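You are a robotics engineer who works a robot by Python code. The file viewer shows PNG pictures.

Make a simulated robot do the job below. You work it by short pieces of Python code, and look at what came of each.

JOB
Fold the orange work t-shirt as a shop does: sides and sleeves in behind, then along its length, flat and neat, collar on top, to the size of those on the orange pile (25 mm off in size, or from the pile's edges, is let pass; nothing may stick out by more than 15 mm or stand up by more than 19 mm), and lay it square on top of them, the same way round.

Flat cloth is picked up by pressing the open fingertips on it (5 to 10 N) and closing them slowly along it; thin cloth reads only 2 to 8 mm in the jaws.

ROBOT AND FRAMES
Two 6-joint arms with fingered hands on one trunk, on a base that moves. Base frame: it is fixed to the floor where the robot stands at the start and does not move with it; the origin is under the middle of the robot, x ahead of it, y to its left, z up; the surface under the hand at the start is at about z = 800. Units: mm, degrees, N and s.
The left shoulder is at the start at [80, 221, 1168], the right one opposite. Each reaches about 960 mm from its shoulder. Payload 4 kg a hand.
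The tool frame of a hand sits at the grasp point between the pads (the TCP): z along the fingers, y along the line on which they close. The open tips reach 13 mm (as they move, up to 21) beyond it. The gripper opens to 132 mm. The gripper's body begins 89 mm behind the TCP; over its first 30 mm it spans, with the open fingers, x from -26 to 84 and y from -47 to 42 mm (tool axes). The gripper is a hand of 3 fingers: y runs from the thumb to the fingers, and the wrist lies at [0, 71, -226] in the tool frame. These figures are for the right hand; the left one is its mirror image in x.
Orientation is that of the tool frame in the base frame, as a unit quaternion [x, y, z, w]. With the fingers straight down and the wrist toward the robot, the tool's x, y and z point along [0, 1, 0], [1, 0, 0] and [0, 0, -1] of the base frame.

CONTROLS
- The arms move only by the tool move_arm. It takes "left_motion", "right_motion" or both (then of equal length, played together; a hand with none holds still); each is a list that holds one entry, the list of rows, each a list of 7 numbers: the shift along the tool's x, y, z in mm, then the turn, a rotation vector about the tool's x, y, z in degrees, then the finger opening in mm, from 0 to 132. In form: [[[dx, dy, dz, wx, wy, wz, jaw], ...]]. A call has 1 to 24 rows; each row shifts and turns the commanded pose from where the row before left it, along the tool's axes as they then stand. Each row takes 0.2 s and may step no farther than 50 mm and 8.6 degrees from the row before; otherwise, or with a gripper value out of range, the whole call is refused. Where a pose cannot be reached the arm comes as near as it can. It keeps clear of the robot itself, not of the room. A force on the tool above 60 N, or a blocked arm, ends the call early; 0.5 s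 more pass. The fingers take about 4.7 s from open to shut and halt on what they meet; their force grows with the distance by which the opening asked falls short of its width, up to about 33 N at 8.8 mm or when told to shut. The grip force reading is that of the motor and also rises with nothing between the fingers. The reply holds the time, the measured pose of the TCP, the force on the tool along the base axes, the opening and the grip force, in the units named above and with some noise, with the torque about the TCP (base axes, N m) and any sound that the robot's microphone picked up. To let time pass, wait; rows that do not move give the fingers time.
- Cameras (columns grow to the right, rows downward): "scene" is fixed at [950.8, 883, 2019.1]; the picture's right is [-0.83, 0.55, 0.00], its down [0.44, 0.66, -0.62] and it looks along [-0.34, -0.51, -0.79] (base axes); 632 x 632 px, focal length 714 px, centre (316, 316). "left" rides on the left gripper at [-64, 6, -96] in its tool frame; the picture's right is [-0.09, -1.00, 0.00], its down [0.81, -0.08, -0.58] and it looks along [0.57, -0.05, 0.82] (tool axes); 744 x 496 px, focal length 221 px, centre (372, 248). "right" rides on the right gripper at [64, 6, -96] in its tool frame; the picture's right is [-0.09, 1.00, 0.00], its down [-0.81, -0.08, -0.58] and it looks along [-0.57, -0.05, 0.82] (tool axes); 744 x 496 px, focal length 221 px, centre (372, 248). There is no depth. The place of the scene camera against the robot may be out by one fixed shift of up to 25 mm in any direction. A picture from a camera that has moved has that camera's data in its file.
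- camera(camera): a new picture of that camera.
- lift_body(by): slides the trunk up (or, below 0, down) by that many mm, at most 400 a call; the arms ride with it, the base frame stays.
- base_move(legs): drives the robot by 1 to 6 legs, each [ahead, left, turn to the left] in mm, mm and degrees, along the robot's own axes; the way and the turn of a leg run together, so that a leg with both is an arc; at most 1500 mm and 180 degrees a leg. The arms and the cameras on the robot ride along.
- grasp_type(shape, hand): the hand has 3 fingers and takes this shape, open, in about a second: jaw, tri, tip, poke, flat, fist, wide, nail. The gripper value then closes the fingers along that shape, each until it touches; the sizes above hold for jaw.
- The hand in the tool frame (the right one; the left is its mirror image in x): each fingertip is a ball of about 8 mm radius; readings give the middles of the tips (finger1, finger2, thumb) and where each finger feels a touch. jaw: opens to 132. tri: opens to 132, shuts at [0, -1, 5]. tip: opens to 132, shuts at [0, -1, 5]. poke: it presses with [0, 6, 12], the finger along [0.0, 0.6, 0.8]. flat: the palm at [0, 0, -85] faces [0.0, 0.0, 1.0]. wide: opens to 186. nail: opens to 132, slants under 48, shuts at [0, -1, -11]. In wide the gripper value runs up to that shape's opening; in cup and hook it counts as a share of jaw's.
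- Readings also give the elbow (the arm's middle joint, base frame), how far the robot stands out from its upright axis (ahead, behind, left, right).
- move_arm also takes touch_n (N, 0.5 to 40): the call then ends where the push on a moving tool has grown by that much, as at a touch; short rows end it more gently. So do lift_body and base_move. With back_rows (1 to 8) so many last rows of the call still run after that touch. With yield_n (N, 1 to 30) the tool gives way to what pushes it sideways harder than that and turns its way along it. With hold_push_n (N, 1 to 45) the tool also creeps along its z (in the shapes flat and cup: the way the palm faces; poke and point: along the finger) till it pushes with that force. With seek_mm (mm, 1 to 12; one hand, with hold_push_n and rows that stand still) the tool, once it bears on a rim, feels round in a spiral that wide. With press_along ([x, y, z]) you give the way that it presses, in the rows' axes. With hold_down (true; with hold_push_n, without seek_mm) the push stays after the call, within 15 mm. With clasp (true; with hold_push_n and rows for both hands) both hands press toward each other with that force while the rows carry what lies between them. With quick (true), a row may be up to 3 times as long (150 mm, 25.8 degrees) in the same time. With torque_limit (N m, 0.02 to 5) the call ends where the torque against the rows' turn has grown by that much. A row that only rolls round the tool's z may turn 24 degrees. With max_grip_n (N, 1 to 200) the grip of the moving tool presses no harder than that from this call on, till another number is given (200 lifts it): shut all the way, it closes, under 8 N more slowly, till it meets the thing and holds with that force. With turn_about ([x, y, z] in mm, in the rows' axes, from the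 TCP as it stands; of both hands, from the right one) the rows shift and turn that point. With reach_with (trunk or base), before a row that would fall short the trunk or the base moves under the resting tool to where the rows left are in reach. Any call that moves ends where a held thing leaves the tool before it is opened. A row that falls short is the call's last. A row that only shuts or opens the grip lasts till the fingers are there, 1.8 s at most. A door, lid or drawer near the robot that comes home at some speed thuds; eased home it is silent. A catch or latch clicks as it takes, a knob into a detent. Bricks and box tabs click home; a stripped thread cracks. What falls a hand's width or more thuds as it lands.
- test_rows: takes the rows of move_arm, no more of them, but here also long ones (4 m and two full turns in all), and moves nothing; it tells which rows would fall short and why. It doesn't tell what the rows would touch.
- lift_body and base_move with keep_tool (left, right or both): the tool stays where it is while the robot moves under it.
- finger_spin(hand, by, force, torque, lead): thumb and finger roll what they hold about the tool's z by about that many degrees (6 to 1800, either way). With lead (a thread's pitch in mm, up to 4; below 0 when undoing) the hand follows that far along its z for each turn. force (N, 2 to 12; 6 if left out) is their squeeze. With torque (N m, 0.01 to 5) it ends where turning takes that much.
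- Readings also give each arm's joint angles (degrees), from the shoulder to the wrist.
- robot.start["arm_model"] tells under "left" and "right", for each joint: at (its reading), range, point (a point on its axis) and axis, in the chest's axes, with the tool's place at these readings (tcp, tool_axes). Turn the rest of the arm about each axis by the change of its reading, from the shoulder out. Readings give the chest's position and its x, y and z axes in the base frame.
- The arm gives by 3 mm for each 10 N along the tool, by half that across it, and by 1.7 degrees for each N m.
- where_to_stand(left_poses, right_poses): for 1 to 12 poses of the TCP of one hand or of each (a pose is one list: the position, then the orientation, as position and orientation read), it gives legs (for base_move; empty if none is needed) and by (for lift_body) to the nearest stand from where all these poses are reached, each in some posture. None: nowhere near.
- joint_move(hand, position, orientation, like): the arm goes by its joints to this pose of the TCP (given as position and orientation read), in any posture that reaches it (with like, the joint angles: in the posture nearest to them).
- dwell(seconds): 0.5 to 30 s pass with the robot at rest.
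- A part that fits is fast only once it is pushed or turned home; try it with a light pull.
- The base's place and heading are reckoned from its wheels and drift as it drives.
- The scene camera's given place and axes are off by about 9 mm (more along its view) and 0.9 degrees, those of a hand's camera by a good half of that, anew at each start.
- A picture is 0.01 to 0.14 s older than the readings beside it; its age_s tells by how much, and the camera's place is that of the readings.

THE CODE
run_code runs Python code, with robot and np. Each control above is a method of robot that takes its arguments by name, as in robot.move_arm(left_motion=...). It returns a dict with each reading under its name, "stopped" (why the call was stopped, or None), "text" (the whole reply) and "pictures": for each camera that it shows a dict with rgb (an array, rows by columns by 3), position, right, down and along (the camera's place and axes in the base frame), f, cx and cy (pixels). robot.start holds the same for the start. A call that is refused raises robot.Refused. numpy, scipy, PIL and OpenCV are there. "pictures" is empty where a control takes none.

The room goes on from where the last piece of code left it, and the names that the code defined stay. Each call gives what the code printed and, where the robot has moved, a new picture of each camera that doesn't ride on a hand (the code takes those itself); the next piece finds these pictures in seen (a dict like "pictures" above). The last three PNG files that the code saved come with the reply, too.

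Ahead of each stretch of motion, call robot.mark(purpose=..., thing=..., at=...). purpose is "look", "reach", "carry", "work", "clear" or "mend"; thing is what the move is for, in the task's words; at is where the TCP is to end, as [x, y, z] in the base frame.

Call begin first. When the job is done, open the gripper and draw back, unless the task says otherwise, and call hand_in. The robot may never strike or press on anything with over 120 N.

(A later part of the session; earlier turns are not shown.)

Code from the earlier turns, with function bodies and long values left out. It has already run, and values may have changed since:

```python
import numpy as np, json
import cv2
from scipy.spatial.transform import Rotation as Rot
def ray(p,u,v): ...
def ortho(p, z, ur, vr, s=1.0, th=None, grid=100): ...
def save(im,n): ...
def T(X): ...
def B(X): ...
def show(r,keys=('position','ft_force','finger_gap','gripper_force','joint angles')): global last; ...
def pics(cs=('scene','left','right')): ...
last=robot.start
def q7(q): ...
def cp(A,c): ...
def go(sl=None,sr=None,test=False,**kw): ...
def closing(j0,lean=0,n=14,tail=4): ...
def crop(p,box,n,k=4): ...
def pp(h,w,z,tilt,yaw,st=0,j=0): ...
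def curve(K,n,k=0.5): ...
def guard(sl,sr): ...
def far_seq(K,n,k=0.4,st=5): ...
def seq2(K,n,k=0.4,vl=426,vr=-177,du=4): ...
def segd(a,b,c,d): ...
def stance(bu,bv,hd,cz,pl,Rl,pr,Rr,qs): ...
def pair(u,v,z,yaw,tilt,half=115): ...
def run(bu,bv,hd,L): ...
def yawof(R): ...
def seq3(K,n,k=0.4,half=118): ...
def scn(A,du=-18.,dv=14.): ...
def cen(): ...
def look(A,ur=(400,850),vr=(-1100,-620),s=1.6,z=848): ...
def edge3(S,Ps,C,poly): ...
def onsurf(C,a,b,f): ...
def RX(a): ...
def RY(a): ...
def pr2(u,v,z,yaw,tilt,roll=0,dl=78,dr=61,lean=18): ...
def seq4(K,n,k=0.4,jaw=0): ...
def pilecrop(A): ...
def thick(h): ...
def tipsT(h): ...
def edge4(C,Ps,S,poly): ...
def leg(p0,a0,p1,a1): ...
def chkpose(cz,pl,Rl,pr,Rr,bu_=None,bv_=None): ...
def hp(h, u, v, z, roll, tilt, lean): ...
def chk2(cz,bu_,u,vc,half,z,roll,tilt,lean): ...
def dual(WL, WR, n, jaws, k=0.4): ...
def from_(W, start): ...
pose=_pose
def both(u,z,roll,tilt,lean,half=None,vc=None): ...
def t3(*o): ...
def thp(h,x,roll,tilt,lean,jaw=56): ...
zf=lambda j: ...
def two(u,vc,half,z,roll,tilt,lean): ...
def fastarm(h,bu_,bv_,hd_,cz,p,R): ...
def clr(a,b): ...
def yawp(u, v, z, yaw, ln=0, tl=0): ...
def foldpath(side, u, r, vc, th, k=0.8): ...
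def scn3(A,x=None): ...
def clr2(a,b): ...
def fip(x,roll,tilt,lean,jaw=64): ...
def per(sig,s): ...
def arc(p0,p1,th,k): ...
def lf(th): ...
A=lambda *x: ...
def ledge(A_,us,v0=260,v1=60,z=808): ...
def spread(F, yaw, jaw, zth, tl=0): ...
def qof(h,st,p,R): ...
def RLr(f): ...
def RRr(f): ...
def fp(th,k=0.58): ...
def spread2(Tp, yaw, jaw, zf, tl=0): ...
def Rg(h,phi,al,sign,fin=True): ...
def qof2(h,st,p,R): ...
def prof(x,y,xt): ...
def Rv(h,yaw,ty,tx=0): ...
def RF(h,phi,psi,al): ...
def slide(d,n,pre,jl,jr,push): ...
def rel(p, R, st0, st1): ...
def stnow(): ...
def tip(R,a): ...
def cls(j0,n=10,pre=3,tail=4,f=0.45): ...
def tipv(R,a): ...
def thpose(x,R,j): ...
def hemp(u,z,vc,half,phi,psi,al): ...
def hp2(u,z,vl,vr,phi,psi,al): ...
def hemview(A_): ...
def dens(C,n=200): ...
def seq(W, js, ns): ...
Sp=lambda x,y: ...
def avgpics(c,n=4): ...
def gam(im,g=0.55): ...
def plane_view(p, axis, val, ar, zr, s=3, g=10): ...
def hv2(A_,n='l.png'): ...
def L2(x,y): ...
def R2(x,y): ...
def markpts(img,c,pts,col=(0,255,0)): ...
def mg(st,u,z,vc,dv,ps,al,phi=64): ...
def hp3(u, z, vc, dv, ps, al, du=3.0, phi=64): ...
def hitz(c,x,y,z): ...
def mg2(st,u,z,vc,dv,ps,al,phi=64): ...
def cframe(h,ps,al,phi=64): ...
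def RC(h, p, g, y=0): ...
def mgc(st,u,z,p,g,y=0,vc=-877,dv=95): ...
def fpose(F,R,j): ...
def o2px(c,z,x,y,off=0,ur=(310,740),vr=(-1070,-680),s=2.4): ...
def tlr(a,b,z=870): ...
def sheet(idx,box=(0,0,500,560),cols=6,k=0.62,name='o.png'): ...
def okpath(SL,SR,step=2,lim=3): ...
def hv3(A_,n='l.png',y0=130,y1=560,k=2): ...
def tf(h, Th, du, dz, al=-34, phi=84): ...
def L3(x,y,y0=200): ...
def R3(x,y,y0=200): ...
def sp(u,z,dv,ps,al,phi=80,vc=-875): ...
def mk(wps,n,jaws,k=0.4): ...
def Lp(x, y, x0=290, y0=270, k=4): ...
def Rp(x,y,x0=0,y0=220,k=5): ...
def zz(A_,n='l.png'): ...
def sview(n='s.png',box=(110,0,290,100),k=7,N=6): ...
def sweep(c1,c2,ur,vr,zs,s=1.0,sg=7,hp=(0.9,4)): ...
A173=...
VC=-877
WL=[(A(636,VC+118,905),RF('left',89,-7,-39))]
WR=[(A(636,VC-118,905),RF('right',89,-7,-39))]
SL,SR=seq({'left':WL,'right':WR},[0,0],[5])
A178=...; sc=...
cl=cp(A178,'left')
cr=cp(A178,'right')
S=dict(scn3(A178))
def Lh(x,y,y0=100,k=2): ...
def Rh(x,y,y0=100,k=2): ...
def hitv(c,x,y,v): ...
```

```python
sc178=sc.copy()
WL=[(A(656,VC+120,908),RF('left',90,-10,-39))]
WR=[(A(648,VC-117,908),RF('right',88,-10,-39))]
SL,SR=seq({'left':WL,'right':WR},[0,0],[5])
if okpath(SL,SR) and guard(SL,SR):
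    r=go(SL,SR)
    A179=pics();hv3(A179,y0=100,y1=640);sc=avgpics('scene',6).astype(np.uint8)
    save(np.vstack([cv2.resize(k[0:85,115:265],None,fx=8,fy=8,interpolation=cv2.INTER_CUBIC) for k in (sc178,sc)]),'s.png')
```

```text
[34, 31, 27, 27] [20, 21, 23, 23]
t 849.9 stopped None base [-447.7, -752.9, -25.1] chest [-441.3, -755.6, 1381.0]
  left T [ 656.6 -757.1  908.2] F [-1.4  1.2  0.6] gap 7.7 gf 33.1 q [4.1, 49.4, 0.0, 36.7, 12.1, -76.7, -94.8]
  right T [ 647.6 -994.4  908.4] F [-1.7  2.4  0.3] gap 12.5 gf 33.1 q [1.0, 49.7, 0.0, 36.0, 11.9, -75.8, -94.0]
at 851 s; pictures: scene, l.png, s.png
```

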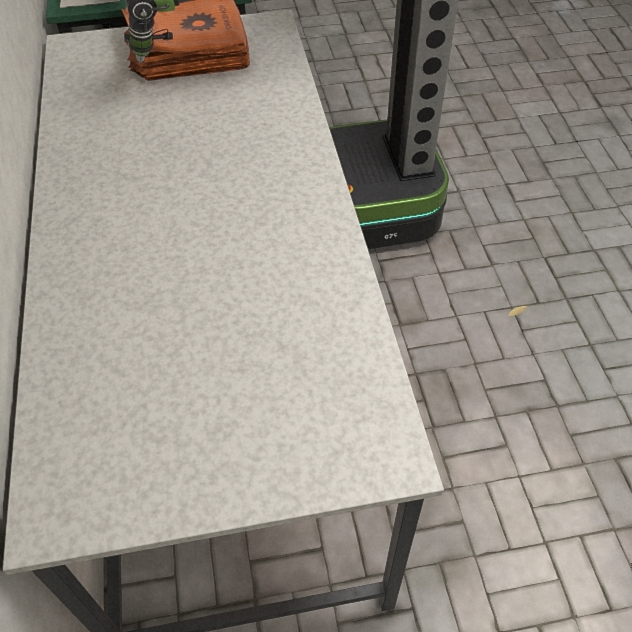

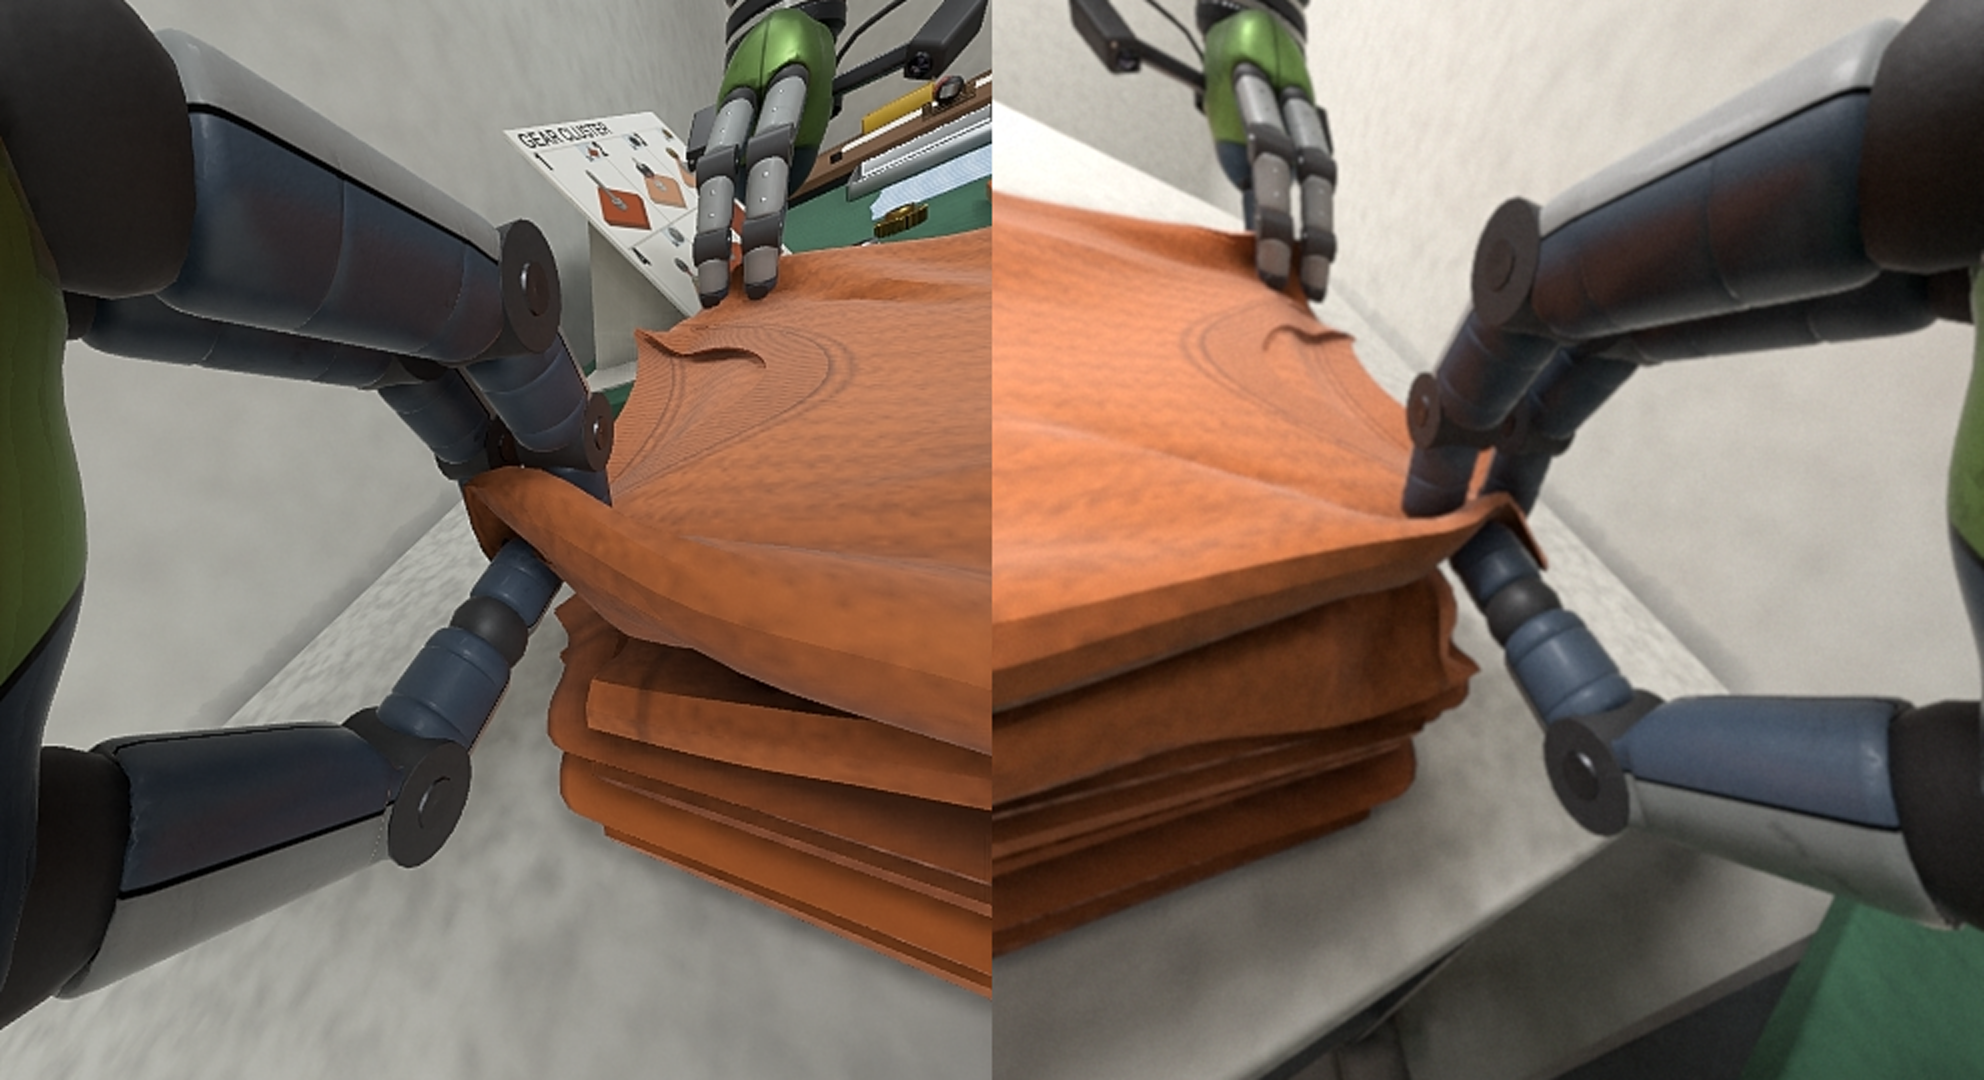

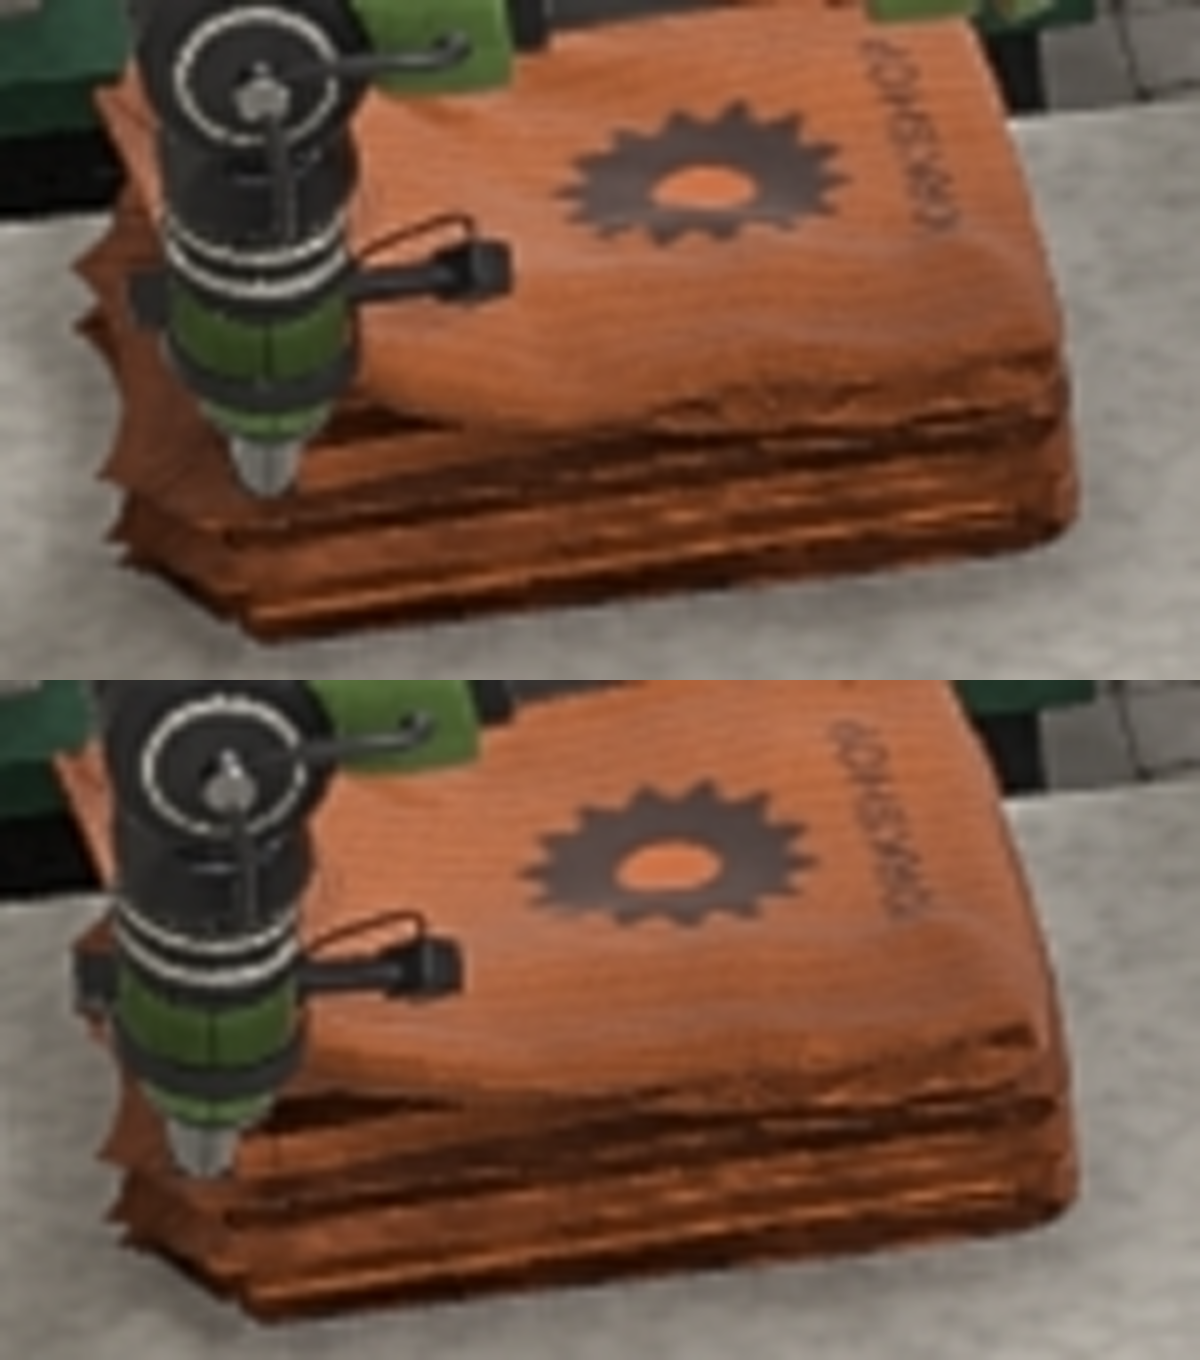

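```python
cl=cp(A179,'left');cr=cp(A179,'right');S=dict(scn3(A179));S['rgb']=sc
print('R neck',[hitv(cl,*Lh(637,331),v) for v in(-945,-950,-955)])
print('L neck',[hitv(cr,*Rh(1354,337),v) for v in(-800,-805,-810)])
sx=lambda x,y:(115+x/8,y/8)
print('scene R neck',hitv(S,*sx(55,755-680),-950))
for x,y,z in((1036,1025-680,885),(1040,1060-680,868),(1025,930-680,875),(990,790-680,875),(960,710-680,875)): print('fold',hitz(S,*sx(x,y),z))
for x,y,z in((1064,1040-680,852),(1040,930-680,852),(1005,810-680,852),(1078,1170-680,815),(1070,1100-680,835)): print('pile fold',hitz(S,*sx(x,y),z))
S0=dict(scn3(A173))
for x,y in((120,415),(98,235)): print('pile neck',hitz(S0,110+x/7,y/7,842))
st=stnow()
for ps in(-10,-13): print(ps,qof2('right',st,A(662,-994,912),RF('right',88,ps,-39)),qof2('left',st,A(675,-757,912),RF('left',90,ps,-39)))
```

```text
R neck [array([ 689.9, -945. ,  916.6]), array([ 691.8, -950. ,  915.6]), array([ 693.7, -955. ,  914.7])]
L neck [array([ 685.7, -800. ,  904.4]), array([ 683.5, -805. ,  905.5]), array([ 681.4, -810. ,  906.5])]
scene R neck [ 702.8 -950.   911.7]
fold [ 367. -734.  885.]
fold [ 366. -739.  868.]
fold [ 360. -815.  875.]
fold [ 359. -915.  875.]
fold [ 362. -976.  875.]
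pile fold [ 353. -777.  852.]
pile fold [ 351. -853.  852.]
pile fold [ 352. -941.  852.]
pile fold [ 355. -750.  815.]
pile fold [ 354. -764.  835.]
pile neck [ 709. -795.  842.]
pile neck [ 712. -938.  842.]
-10 (4, [1.0, 62.0, 12.0, 12.0, -64.0, -96.0]) (4, [4.0, 62.0, 12.0, 12.0, -64.0, -97.0])
-13 (17, [1.0, 58.0, 19.0, 13.0, -65.0, -96.0]) (16, [4.0, 59.0, 18.0, 13.0, -64.0, -98.0])
at 851 s; pictures: none, as the robot has not moved
```

```python
sc179=sc.copy()
WL=[(A(671,VC+120,912),RF('left',90,-13,-39))]
WR=[(A(660,VC-117,912),RF('right',88,-13,-39))]
SL,SR=seq({'left':WL,'right':WR},[0,0],[4])
if okpath(SL,SR) and guard(SL,SR):
    r=go(SL,SR)
    r=robot.lift_body(by=-22);show(r)
    A180=pics();hv3(A180,y0=100,y1=640);sc=avgpics('scene',6).astype(np.uint8)
    save(np.vstack([cv2.resize(k[0:85,115:265],None,fx=8,fy=8,interpolation=cv2.INTER_CUBIC) for k in (sc179,sc)]),'s.png')
    print(tipsT('left'),tipsT('right'))
```

```text
[25, 24, 23] [23, 22, 21]
t 852.1 stopped None base [-447.7, -752.9, -25.1] chest [-441.2, -755.8, 1381.0]
  left T [ 670.6 -757.1  912.3] F [-1.3  1.4  0.2] gap 7.7 gf 32.7 q [4.0, 50.4, 0.0, 35.2, 11.9, -73.2, -95.4]
  right T [ 659.8 -993.8  912. ] F [-2.   2.1  0.2] gap 12.5 gf 33.1 q [1.1, 50.6, 0.0, 34.5, 12.5, -72.4, -94.8]
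t 853.0 stopped None base [-447.7, -752.9, -25.1] chest [-440.6, -756.0, 1359.2]
  left T [ 670.9 -757.3  890.2] F [-1.2  0.9  1.2] gap 7.7 gf 33.2 q [4.0, 50.3, 0.0, 35.5, 11.9, -73.3, -95.3]
  right T [ 660.7 -993.8  890.4] F [-1.3  1.4  0.5] gap 12.5 gf 33.0 q [1.1, 50.8, 0.0, 34.3, 12.6, -72.3, -94.8]
[array([ 658. , -764.6,  891.9]), array([ 682.7, -763.5,  895.3]), array([ 672. , -754. ,  886.7])] [array([ 648.3, -986.5,  891.9]), array([ 671.9, -987.2,  896.9]), array([ 661.3, -998.5,  886.7])]
at 854 s; pictures: scene, l.png, s.png
```

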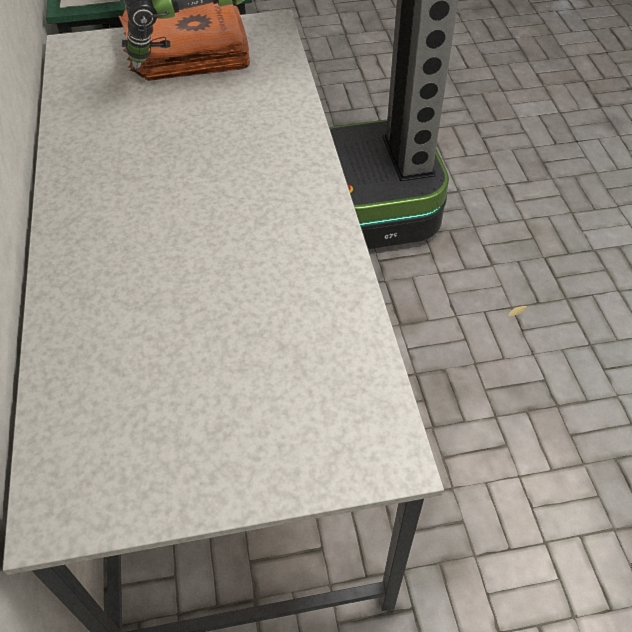

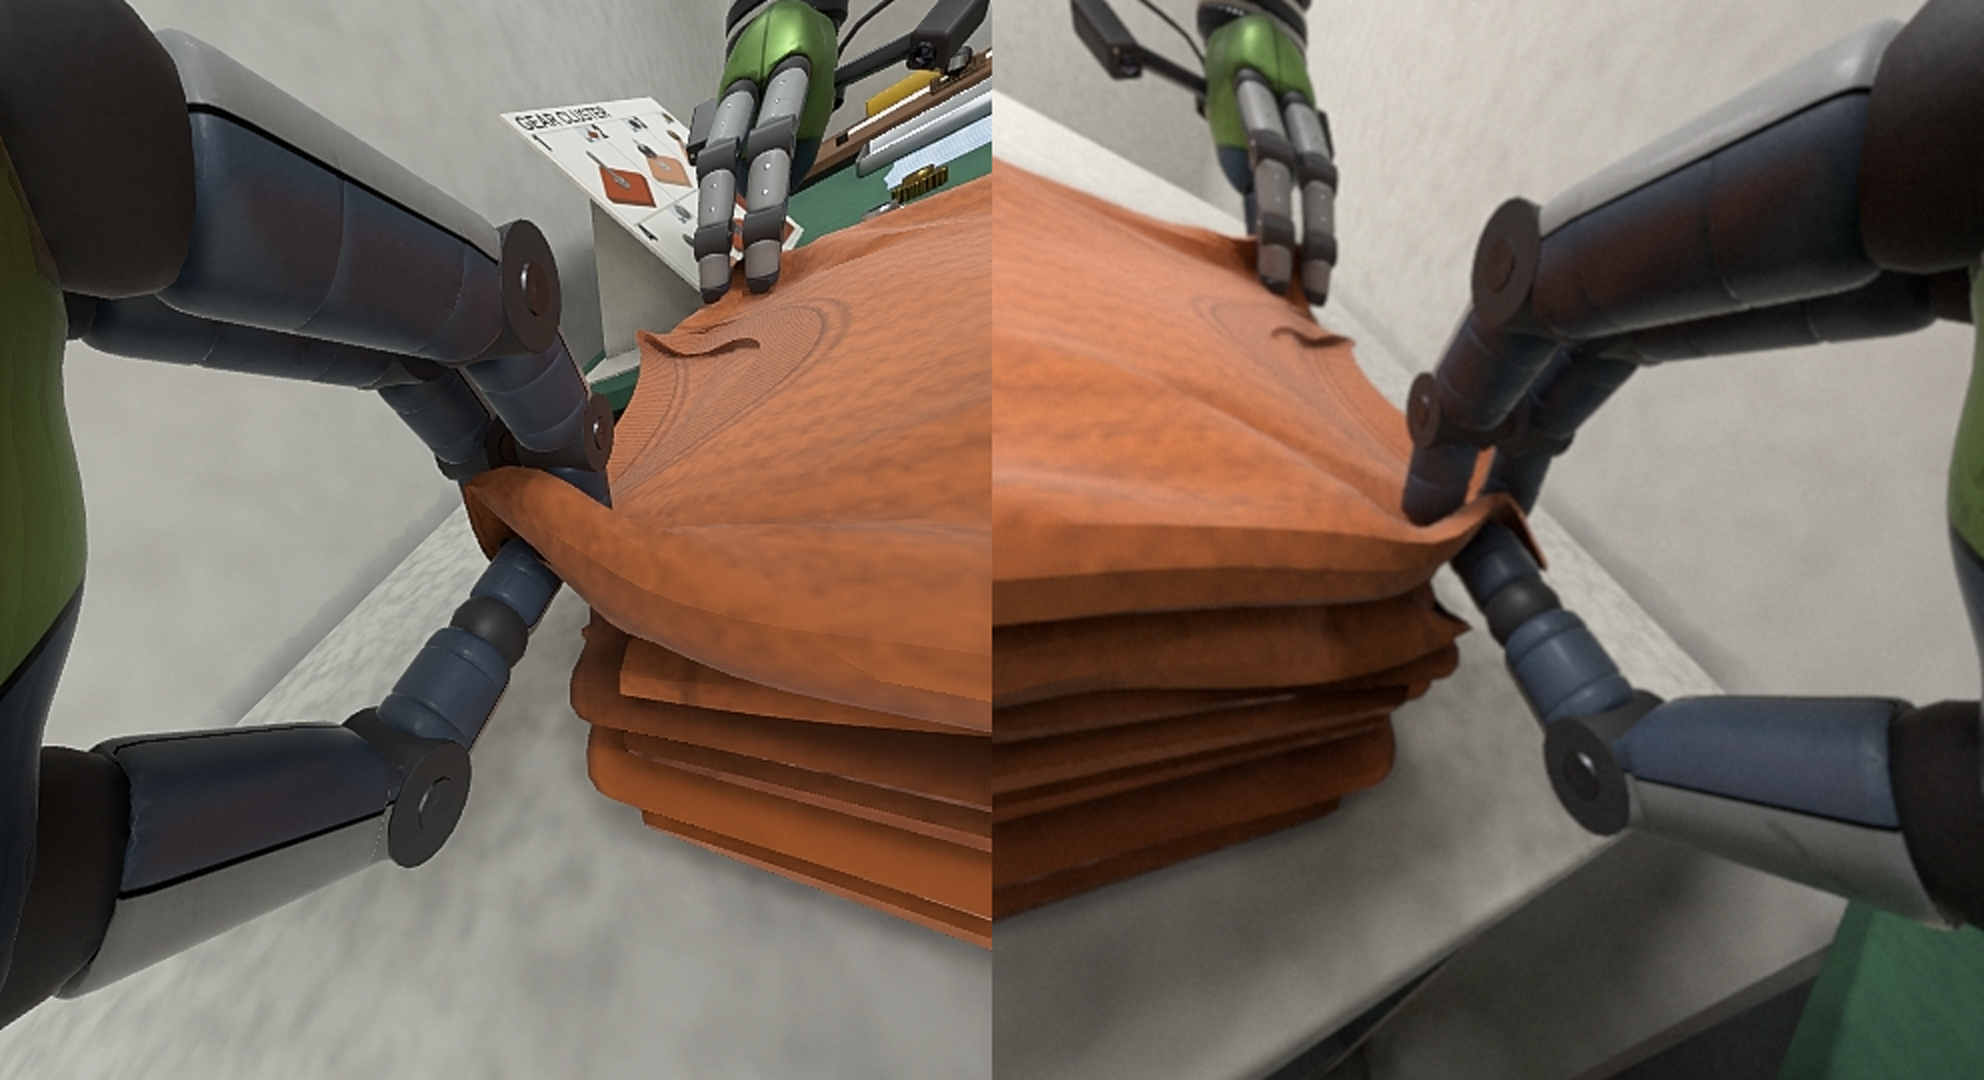

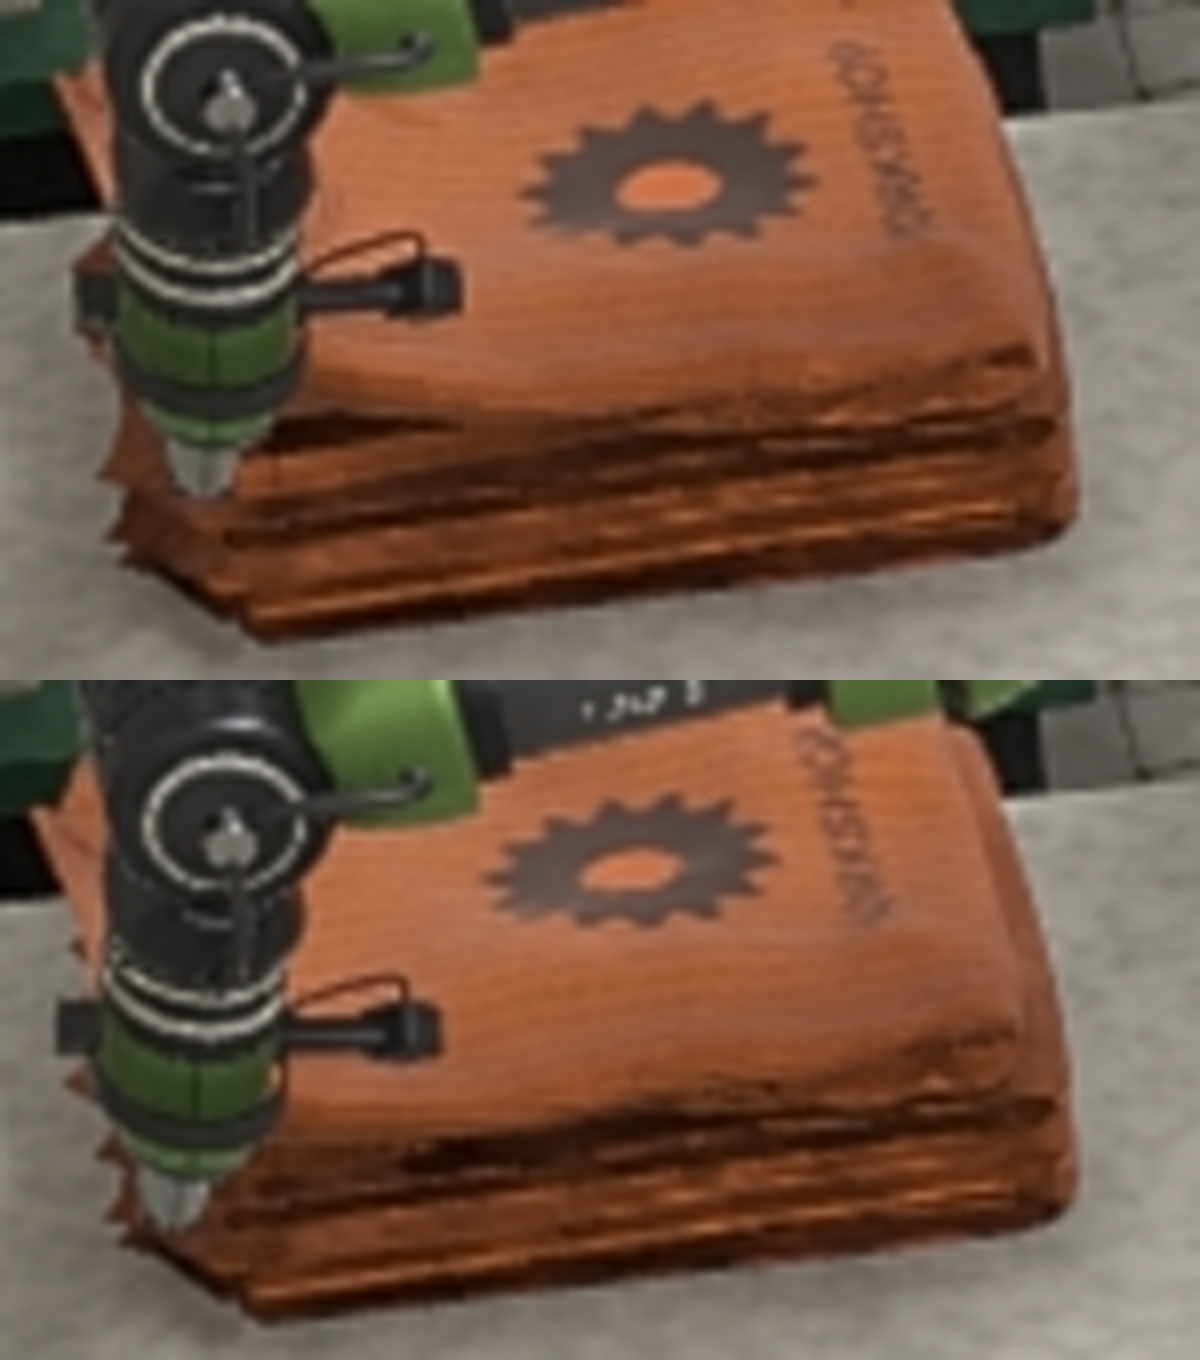

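```python
st=stnow()
pl,Rl=pose(last,'left');pr,Rr=pose(last,'right')
Rl2=RF('left',90,-11,-40);Rr2=RF('right',88,-11,-40)
tl=A(669,-753,874);tr=A(659,-999,877)
WL=[(pl+A(-2,0,-7),Rl2),thpose(tl,Rl2,22),thpose(tl+A(0,32,-3),Rl2,36),(A(625,-690,945),RF('left',88,-8,-48))]
WR=[(pr+A(-2,0,-5),Rr2),thpose(tr,Rr2,22),thpose(tr+A(0,-32,-2),Rr2,36),(A(620,-1058,945),RF('right',88,-8,-48))]
SL,SR=seq({'left':WL,'right':WR},[0,0,22,36,56],[2,4,4,5])
if okpath(SL,SR) and guard(SL,SR):
    robot.mark(purpose='clear',thing='orange t-shirt: let go of the shoulders',at=list(B(A(625,-690,945))))
    r=go(SL,SR)
    A181=pics();hv3(A181,y0=100,y1=640);sc=sview()
```

```text
[18, 15, 23, 25, 25, 30, 30, 19, 19] [13, 10, 21, 24, 24, 27, 31, 21, 21]
t 858.4 stopped None base [-447.7, -752.9, -25.1] chest [-441.5, -755.5, 1359.4]
  left T [ 624.5 -690.1  944.4] F [-0.7  1.8  0.9] gap 55.0 gf 0.0 q [7.4, 41.9, 0.0, 63.4, 3.0, -97.2, -93.1]
  right T [  618.6 -1057.5   944.6] F [-0.6  1.1  0.1] gap 55.2 gf 0.1 q [3.9, 43.9, 0.0, 59.9, 2.7, -95.9, -93.5]
at 858 s; pictures: scene, l.png, s.png
```

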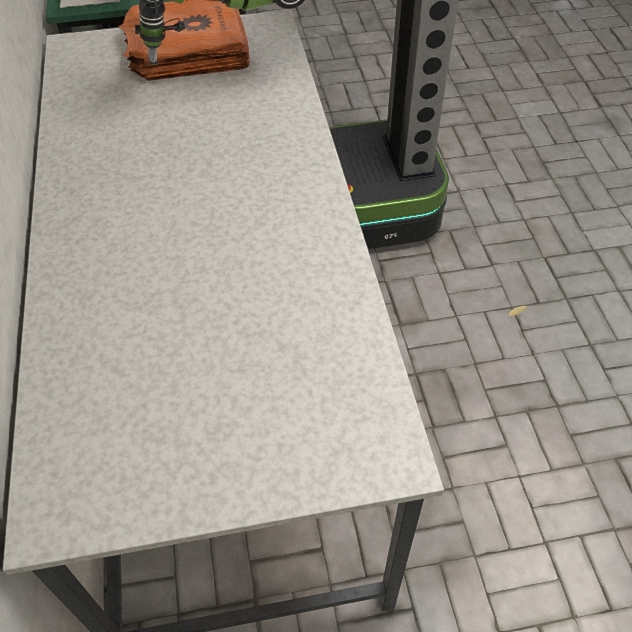

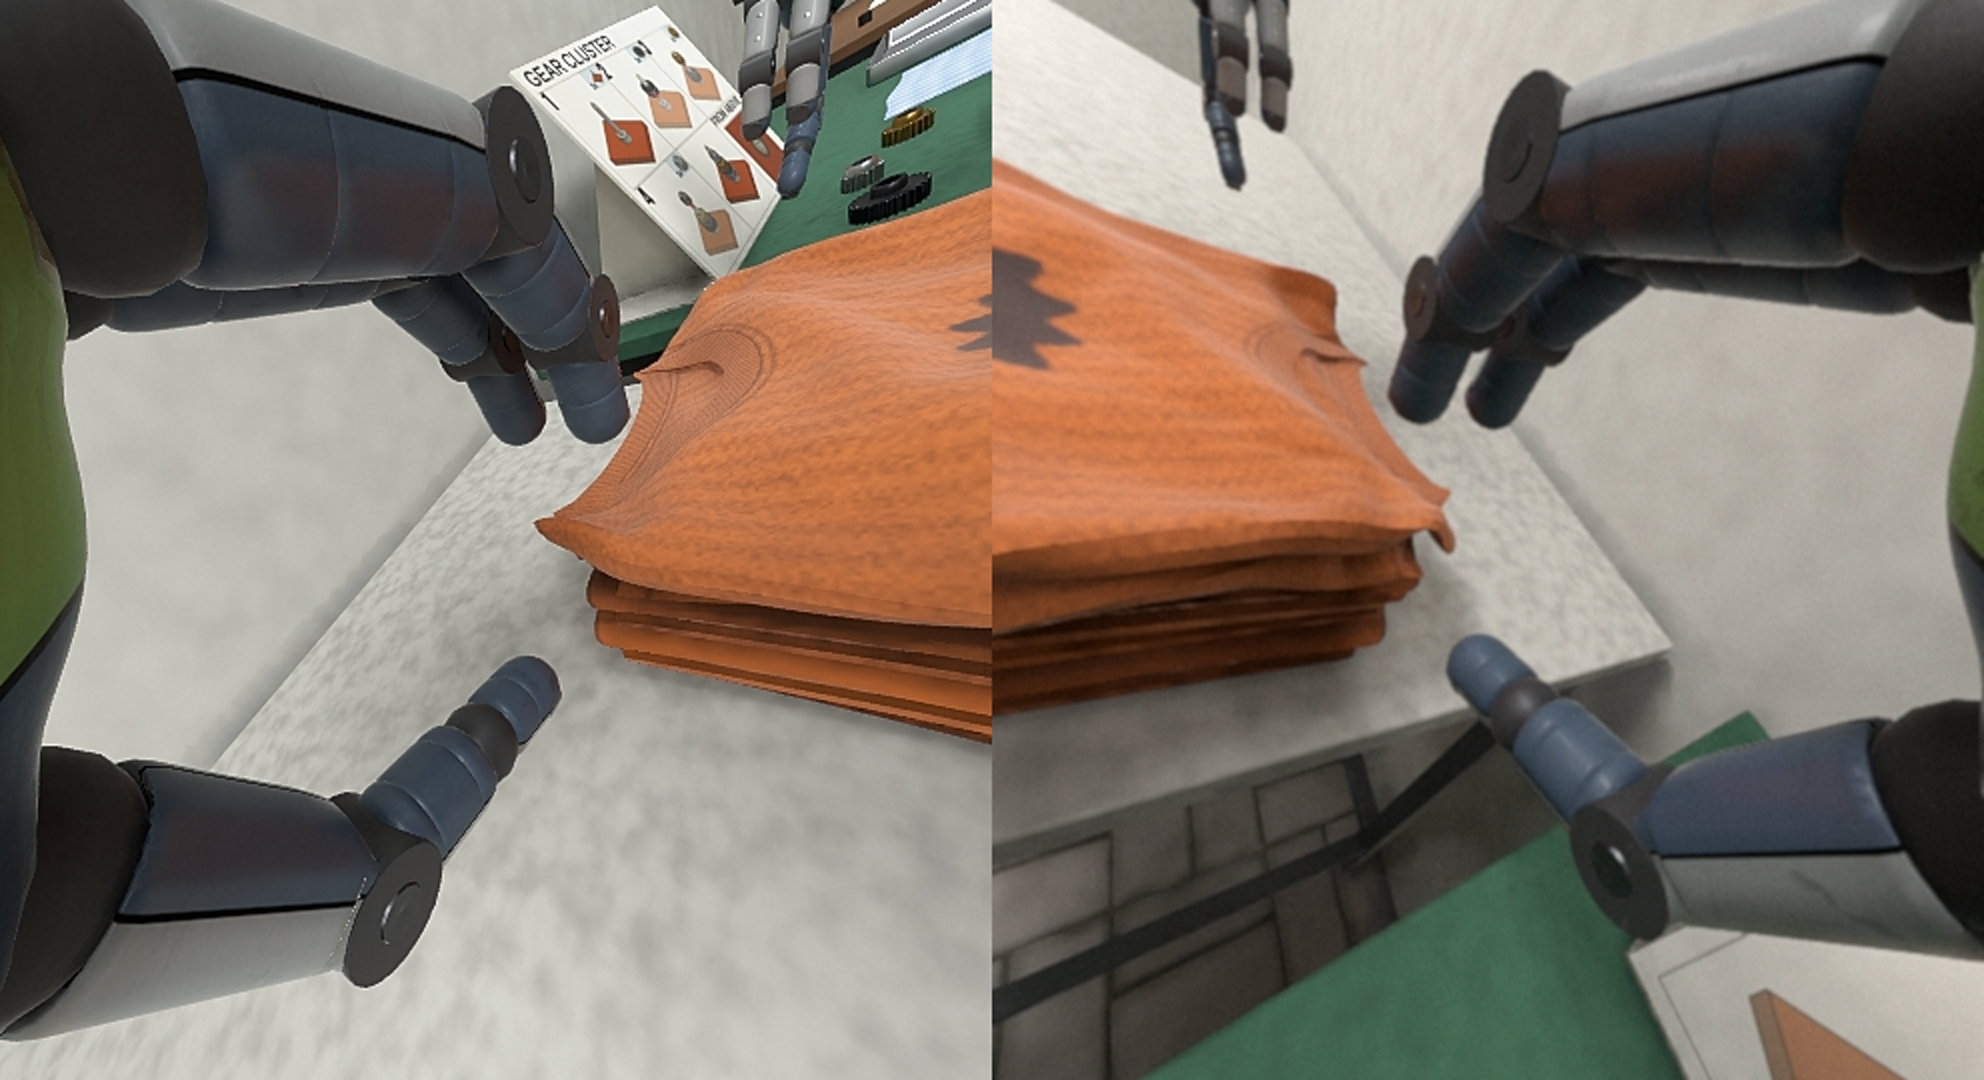

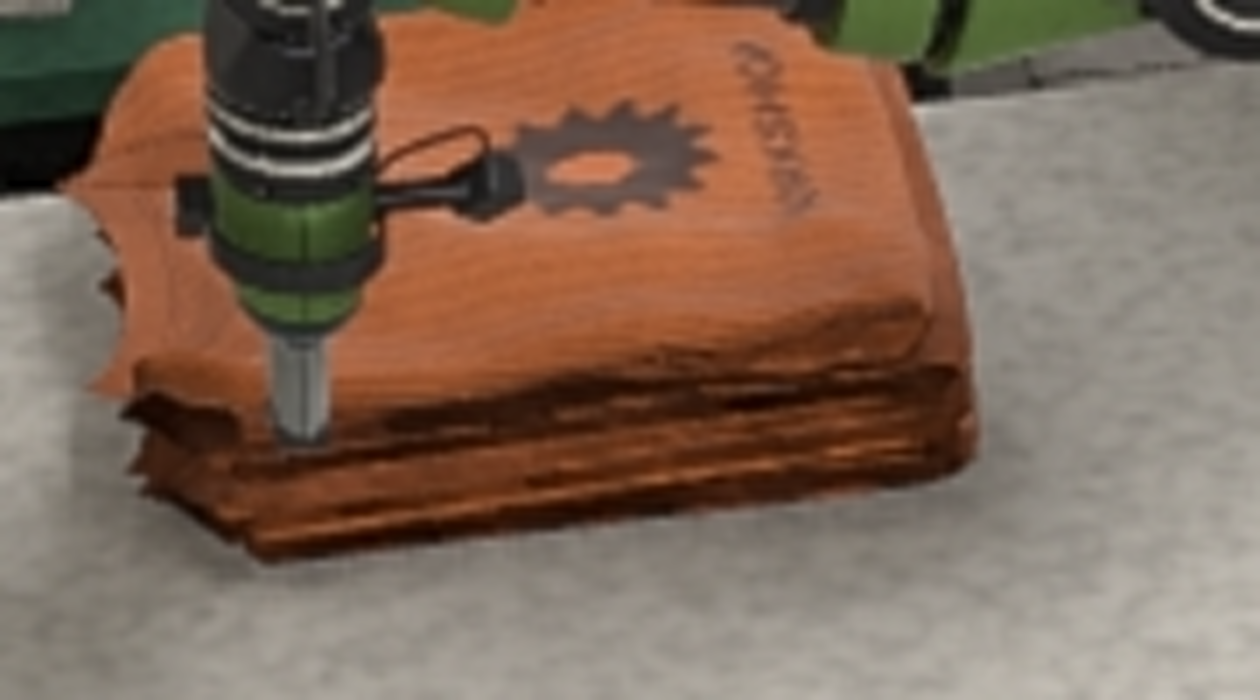

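```python
cl=dict(cp(A181,'left'));cr=dict(cp(A181,'right'));cl['rgb']=avgpics('left',4).astype(np.uint8);cr['rgb']=avgpics('right',6).astype(np.uint8)
print('R neck',t3((cl,*Lh(634,375)),(cr,*Rh(1449,491))))
print('L corner',t3((cl,*Lh(535,524)),(cr,*Rh(1335,290))))
print('gear top',t3((cl,*Lh(949,328)),(cr,*Rh(1084,340))))
print('L neck',[hitv(cr,*Rh(1366,364),v) for v in(-800,-805,-810)])
print('R corner',[hitv(cr,*Rh(1450,550),v) for v in(-1005,-1010,-1015)])
a=plane_view(cl,'v',-737,(520,740),(800,930),4);b=plane_view(cr,'v',-1015,(520,740),(800,930),4)
save(np.vstack([a,b]),'p.png')
save(np.vstack([ortho(cl,885,(520,740),(-1060,-700),3,grid=20),ortho(cr,885,(520,740),(-1060,-700),3,grid=20)]),'o.png')
ur,vr=(530,720),(-1020,-720)
Z,Q=sweep(cl,cr,ur,vr,np.arange(850,915,.5),sg=9)
print('    ',*['%5d'%v for v in range(-740,-1011,-15)])
for u in range(700,535,-12):
    print(u,' ',*[('%5d'%Z[ur[1]-u,vr[1]-v] if Q[ur[1]-u,vr[1]-v]>0.42 else '    .') for v in range(-740,-1011,-15)])
```

```text
R neck (array([ 712.9, -945.8,  864.6]), [array([-0.1,  0.2]), array([-0.1, -0.3])])
L corner (array([ 689.1, -753.4,  892.8]), [array([-0.2,  0.3]), array([-0.1, -0.2])])
gear top (array([ 544.5, -885. ,  880. ]), [array([0.3, 1. ]), array([ 0.3, -1. ])])
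L neck [array([ 709.2, -800. ,  863.9]), array([ 706.6, -805. ,  866.2]), array([ 704. , -810. ,  868.5])]
R corner [array([  675.5, -1005. ,   877.5]), array([  669.5, -1010. ,   883.5]), array([  663.6, -1015. ,   889.4])]
      -740  -755  -770  -785  -800  -815  -830  -845  -860  -875  -890  -905  -920  -935  -950  -965  -980  -995 -1010
700       .     .     .     .     .   861     .     .     .     .     .   864   863     .     .     .     .     .     .
688       .     .     .   881   880     .     .     .     .     .   865   865   890   897     .     .     .     .     .
676       .     .     .   881   880     .     .     .     .     .     .     .     .     .   905     .     .     .     .
664       .     .     .   909     .     .     .     .     .     .     .     .     .     .     .     .     .     .     .
652       .   912   913     .     .     .     .     .     .     .     .     .     .     .     .     .     .     .     .
640       .     .     .     .     .     .     .     .   900     .     .     .     .     .     .     .     .     .     .
628       .     .     .     .   885     .     .     .     .     .     .     .     .     .     .     .     .     .     .
616       .   855     .     .     .     .     .     .   883     .     .     .     .     .     .     .     .     .     .
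604       .     .     .     .     .     .   853     .     .     .     .   875   875     .     .     .     .   894     .
592       .     .     .     .     .     .     .     .     .   862   875   875   875     .     .     .     .     .     .
580       .     .     .     .     .     .     .     .   857   862   862   851   856   856     .     .     .   893     .
568       .     .     .     .     .     .     .     .   851   862   862     .     .     .     .     .     .   891   891
556       .     .     .     .     .     .     .     .   886     .     .     .     .     .     .     .     .     .   887
544       .     .     .     .     .     .     .   882   886   897   879   878     .     .   881     .     .   861   861
at 858 s; pictures: p.png, o.png
```

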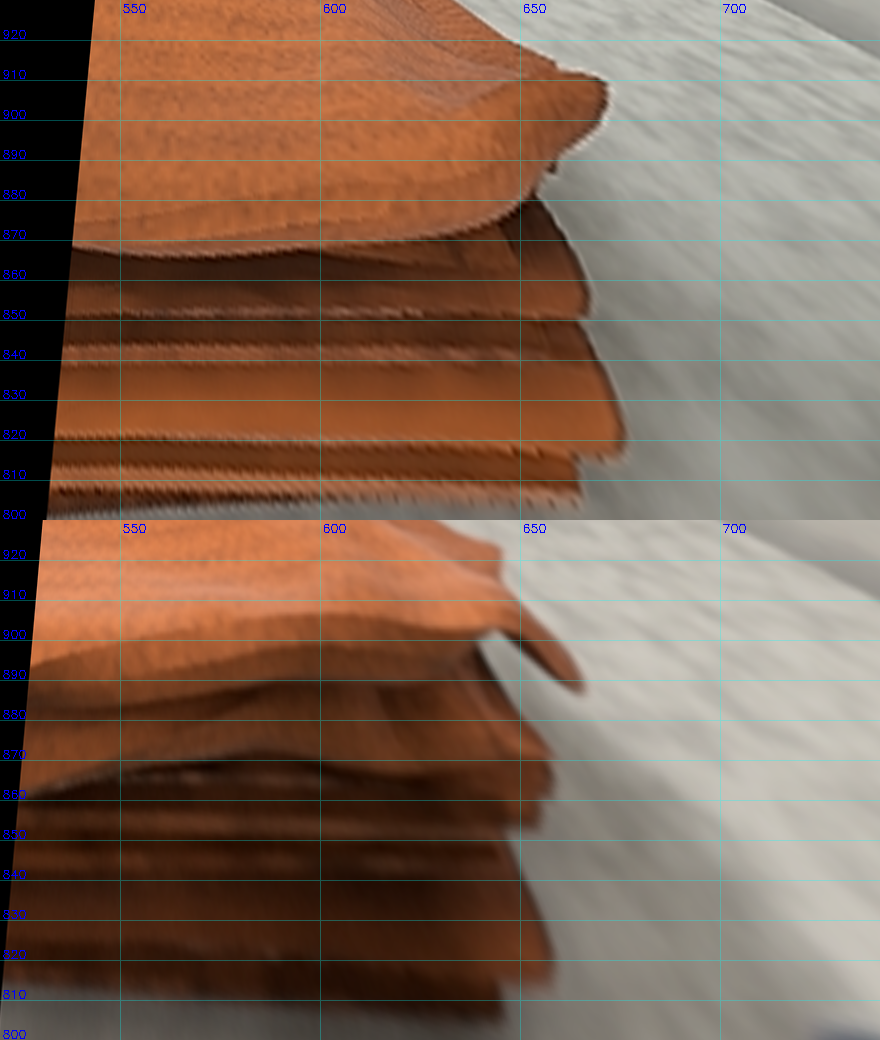

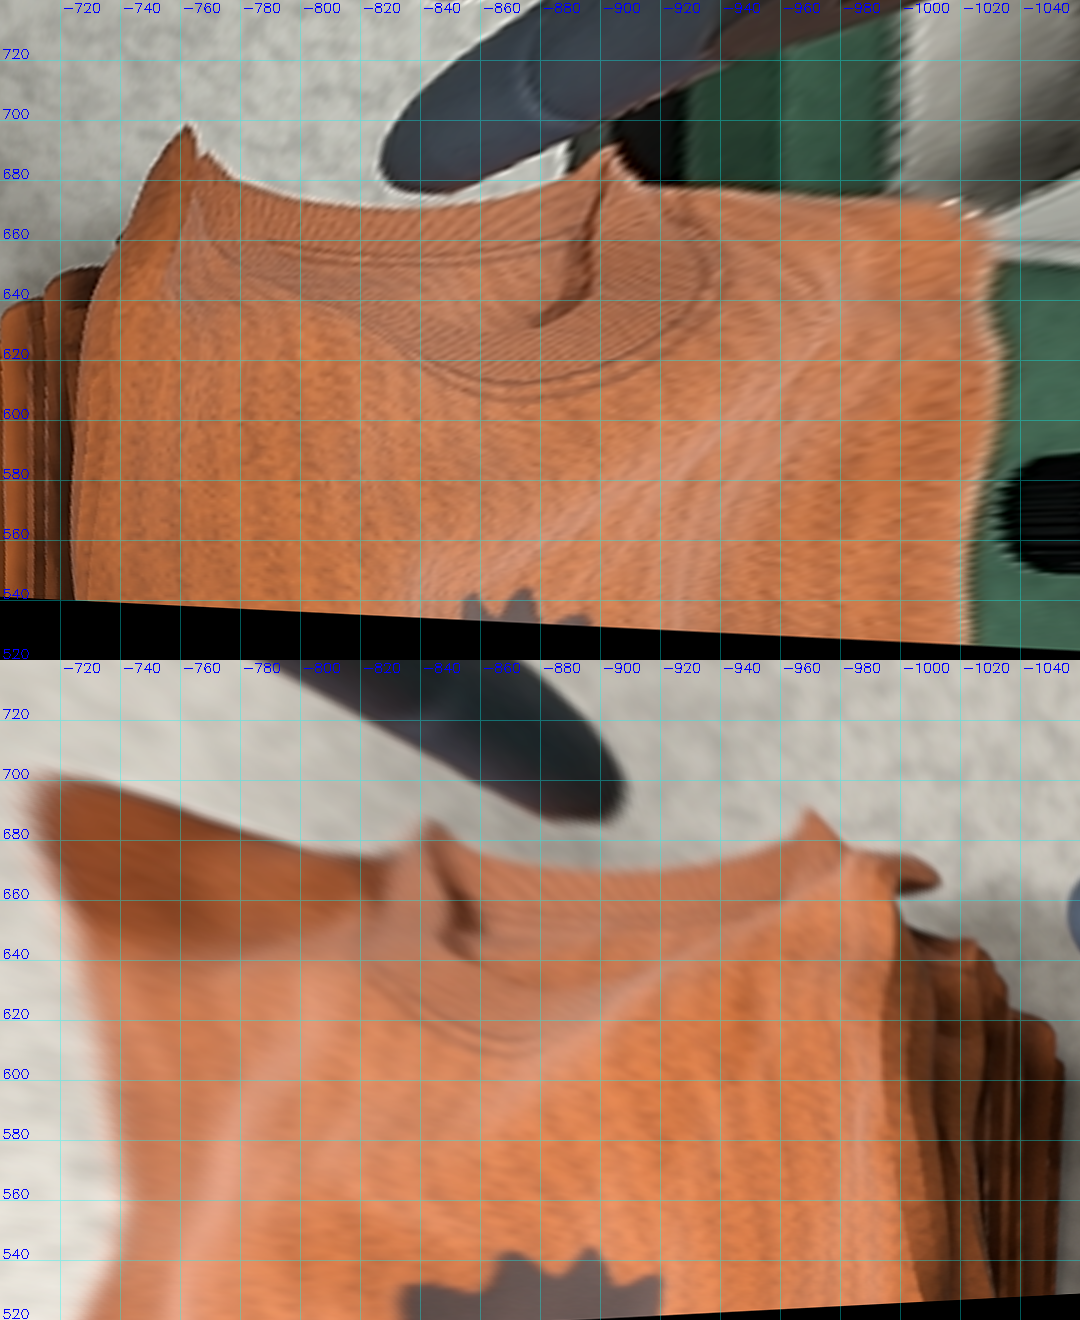

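```python
st=stnow()
for h,s in(('left',1),('right',-1)):
    R_=RC(h,22,68,22);P_=A(625,-877+s*125,1020);print(h,qof2(h,st,P_,R_),R_.round(2),(P_+R_@A(-64*s,6,-96)).round())
    for phi in(45,0,-45,-80):
        print(phi,qof2(h,st,A(620,-877+s*170,990),RF(h,phi,-10,-75)))
    print(RC(h,26,90,0).round(2),RF(h,-90,0,-90).round(2))
```

```text
left (22, [6.0, 47.0, 62.0, 60.0, -93.0, 113.0]) [[-1.  -0.2  0. ]
 [-0.2  0.9 -0.3]
 [ 0.  -0.3 -0.9]] [ 682. -699. 1105.]
45 (-31, [-3.0, 47.0, 61.0, -19.0, -115.0, -46.0])
0 (-54, [-3.0, 55.0, 45.0, 2.0, -115.0, 6.0])
-45 (-17, [-3.0, 46.0, 65.0, 20.0, -115.0, 57.0])
-80 (10, [-2.0, 44.0, 70.0, 25.0, -105.0, 91.0])
[[-1.  0. -0.]
 [ 0.  1. -0.]
 [-0. -0. -1.]] [[-1.  0. -0.]
 [ 0.  1.  0.]
 [ 0.  0. -1.]]
right (23, [2.0, 50.0, 55.0, 60.0, -92.0, 110.0]) [[ 1.  -0.2  0. ]
 [-0.2 -0.9  0.3]
 [-0.  -0.3 -0.9]] [  682. -1055.  1105.]
45 (-18, [-7.0, 50.0, 58.0, -19.0, -115.0, -47.0])
0 (-41, [-6.0, 57.0, 43.0, 1.0, -115.0, 5.0])
-45 (-8, [-6.0, 48.0, 61.0, 20.0, -115.0, 55.0])
-80 (11, [-5.0, 47.0, 65.0, 25.0, -104.0, 89.0])
[[ 1.  0. -0.]
 [ 0. -1.  0.]
 [ 0. -0. -1.]] [[ 1.  0. -0.]
 [ 0. -1. -0.]
 [-0.  0. -1.]]
at 858 s; pictures: none, as the robot has not moved
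```

```python
def RP(h,phi=155,lean=0,out=0):
    s=1 if h=='left' else -1
    return Rot.from_euler('x',-s*out,degrees=True).as_matrix()@Rot.from_euler('y',-lean,degrees=True).as_matrix()@RF(h,phi,0,-90)
for h,s in(('left',1),('right',-1)):
    R_=RP(h);print(R_.round(2),(R_@A(-64*s,6,-96)).round(),(R_@A(0,71,-226)).round())
print(RP('left',155,10,10).round(2))
for cz in(1360,1400,1440,1480):
    s2=(st[0],st[1],st[2],cz)
    for h,s in(('left',1),('right',-1)):
        print(cz,h,[(qof2(h,s2,A(u,-877+s*105,880),RP(h))[0],qof2(h,s2,A(u,-877+s*105,915),RP(h))[0]) for u in(400,450,500,550,600,650)],qof2(h,s2,A(550,-877+s*105,880),RP(h))[1])
```

```text
[[ 0.4 -0.9 -0. ]
 [-0.9 -0.4 -0. ]
 [-0.   0.  -1. ]] [-32.  55.  96.] [-64. -30. 226.]
[[-0.4 -0.9 -0. ]
 [-0.9  0.4  0. ]
 [ 0.   0.  -1. ]] [-32. -55.  96.] [-64.  30. 226.]
[[ 0.4 -0.9  0.2]
 [-0.9 -0.4 -0.2]
 [ 0.2 -0.1 -1. ]]
1360 left [(28, 23), (31, 26), (32, 30), (33, 30), (34, 31), (37, 34)] [-14.0, 27.0, 80.0, -26.0, -76.0, -139.0]
1360 right [(30, 25), (31, 28), (31, 29), (32, 29), (33, 31), (37, 34)] [-17.0, 29.0, 77.0, -25.0, -74.0, -140.0]
1400 left [(34, 29), (35, 32), (35, 32), (35, 33), (37, 34), (36, 37)] [-14.0, 26.0, 75.0, -27.0, -71.0, -137.0]
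1400 right [(35, 30), (34, 31), (34, 31), (35, 32), (37, 34), (26, 37)] [-17.0, 28.0, 71.0, -26.0, -69.0, -137.0]
1440 left [(40, 35), (39, 36), (38, 35), (39, 36), (41, 37), (16, 35)] [-14.0, 26.0, 68.0, -28.0, -65.0, -133.0]
1440 right [(38, 35), (37, 34), (37, 34), (38, 35), (41, 37), (1, 23)] [-17.0, 28.0, 65.0, -28.0, -63.0, -134.0]
1480 left [(43, 40), (42, 39), (42, 39), (43, 39), (39, 41), (-6, 9)] [-14.0, 26.0, 60.0, -30.0, -58.0, -129.0]
1480 right [(41, 38), (40, 37), (40, 37), (42, 38), (31, 41), (-16, -1)] [-17.0, 29.0, 56.0, -30.0, -56.0, -130.0]
at 858 s; pictures: none, as the robot has not moved
```

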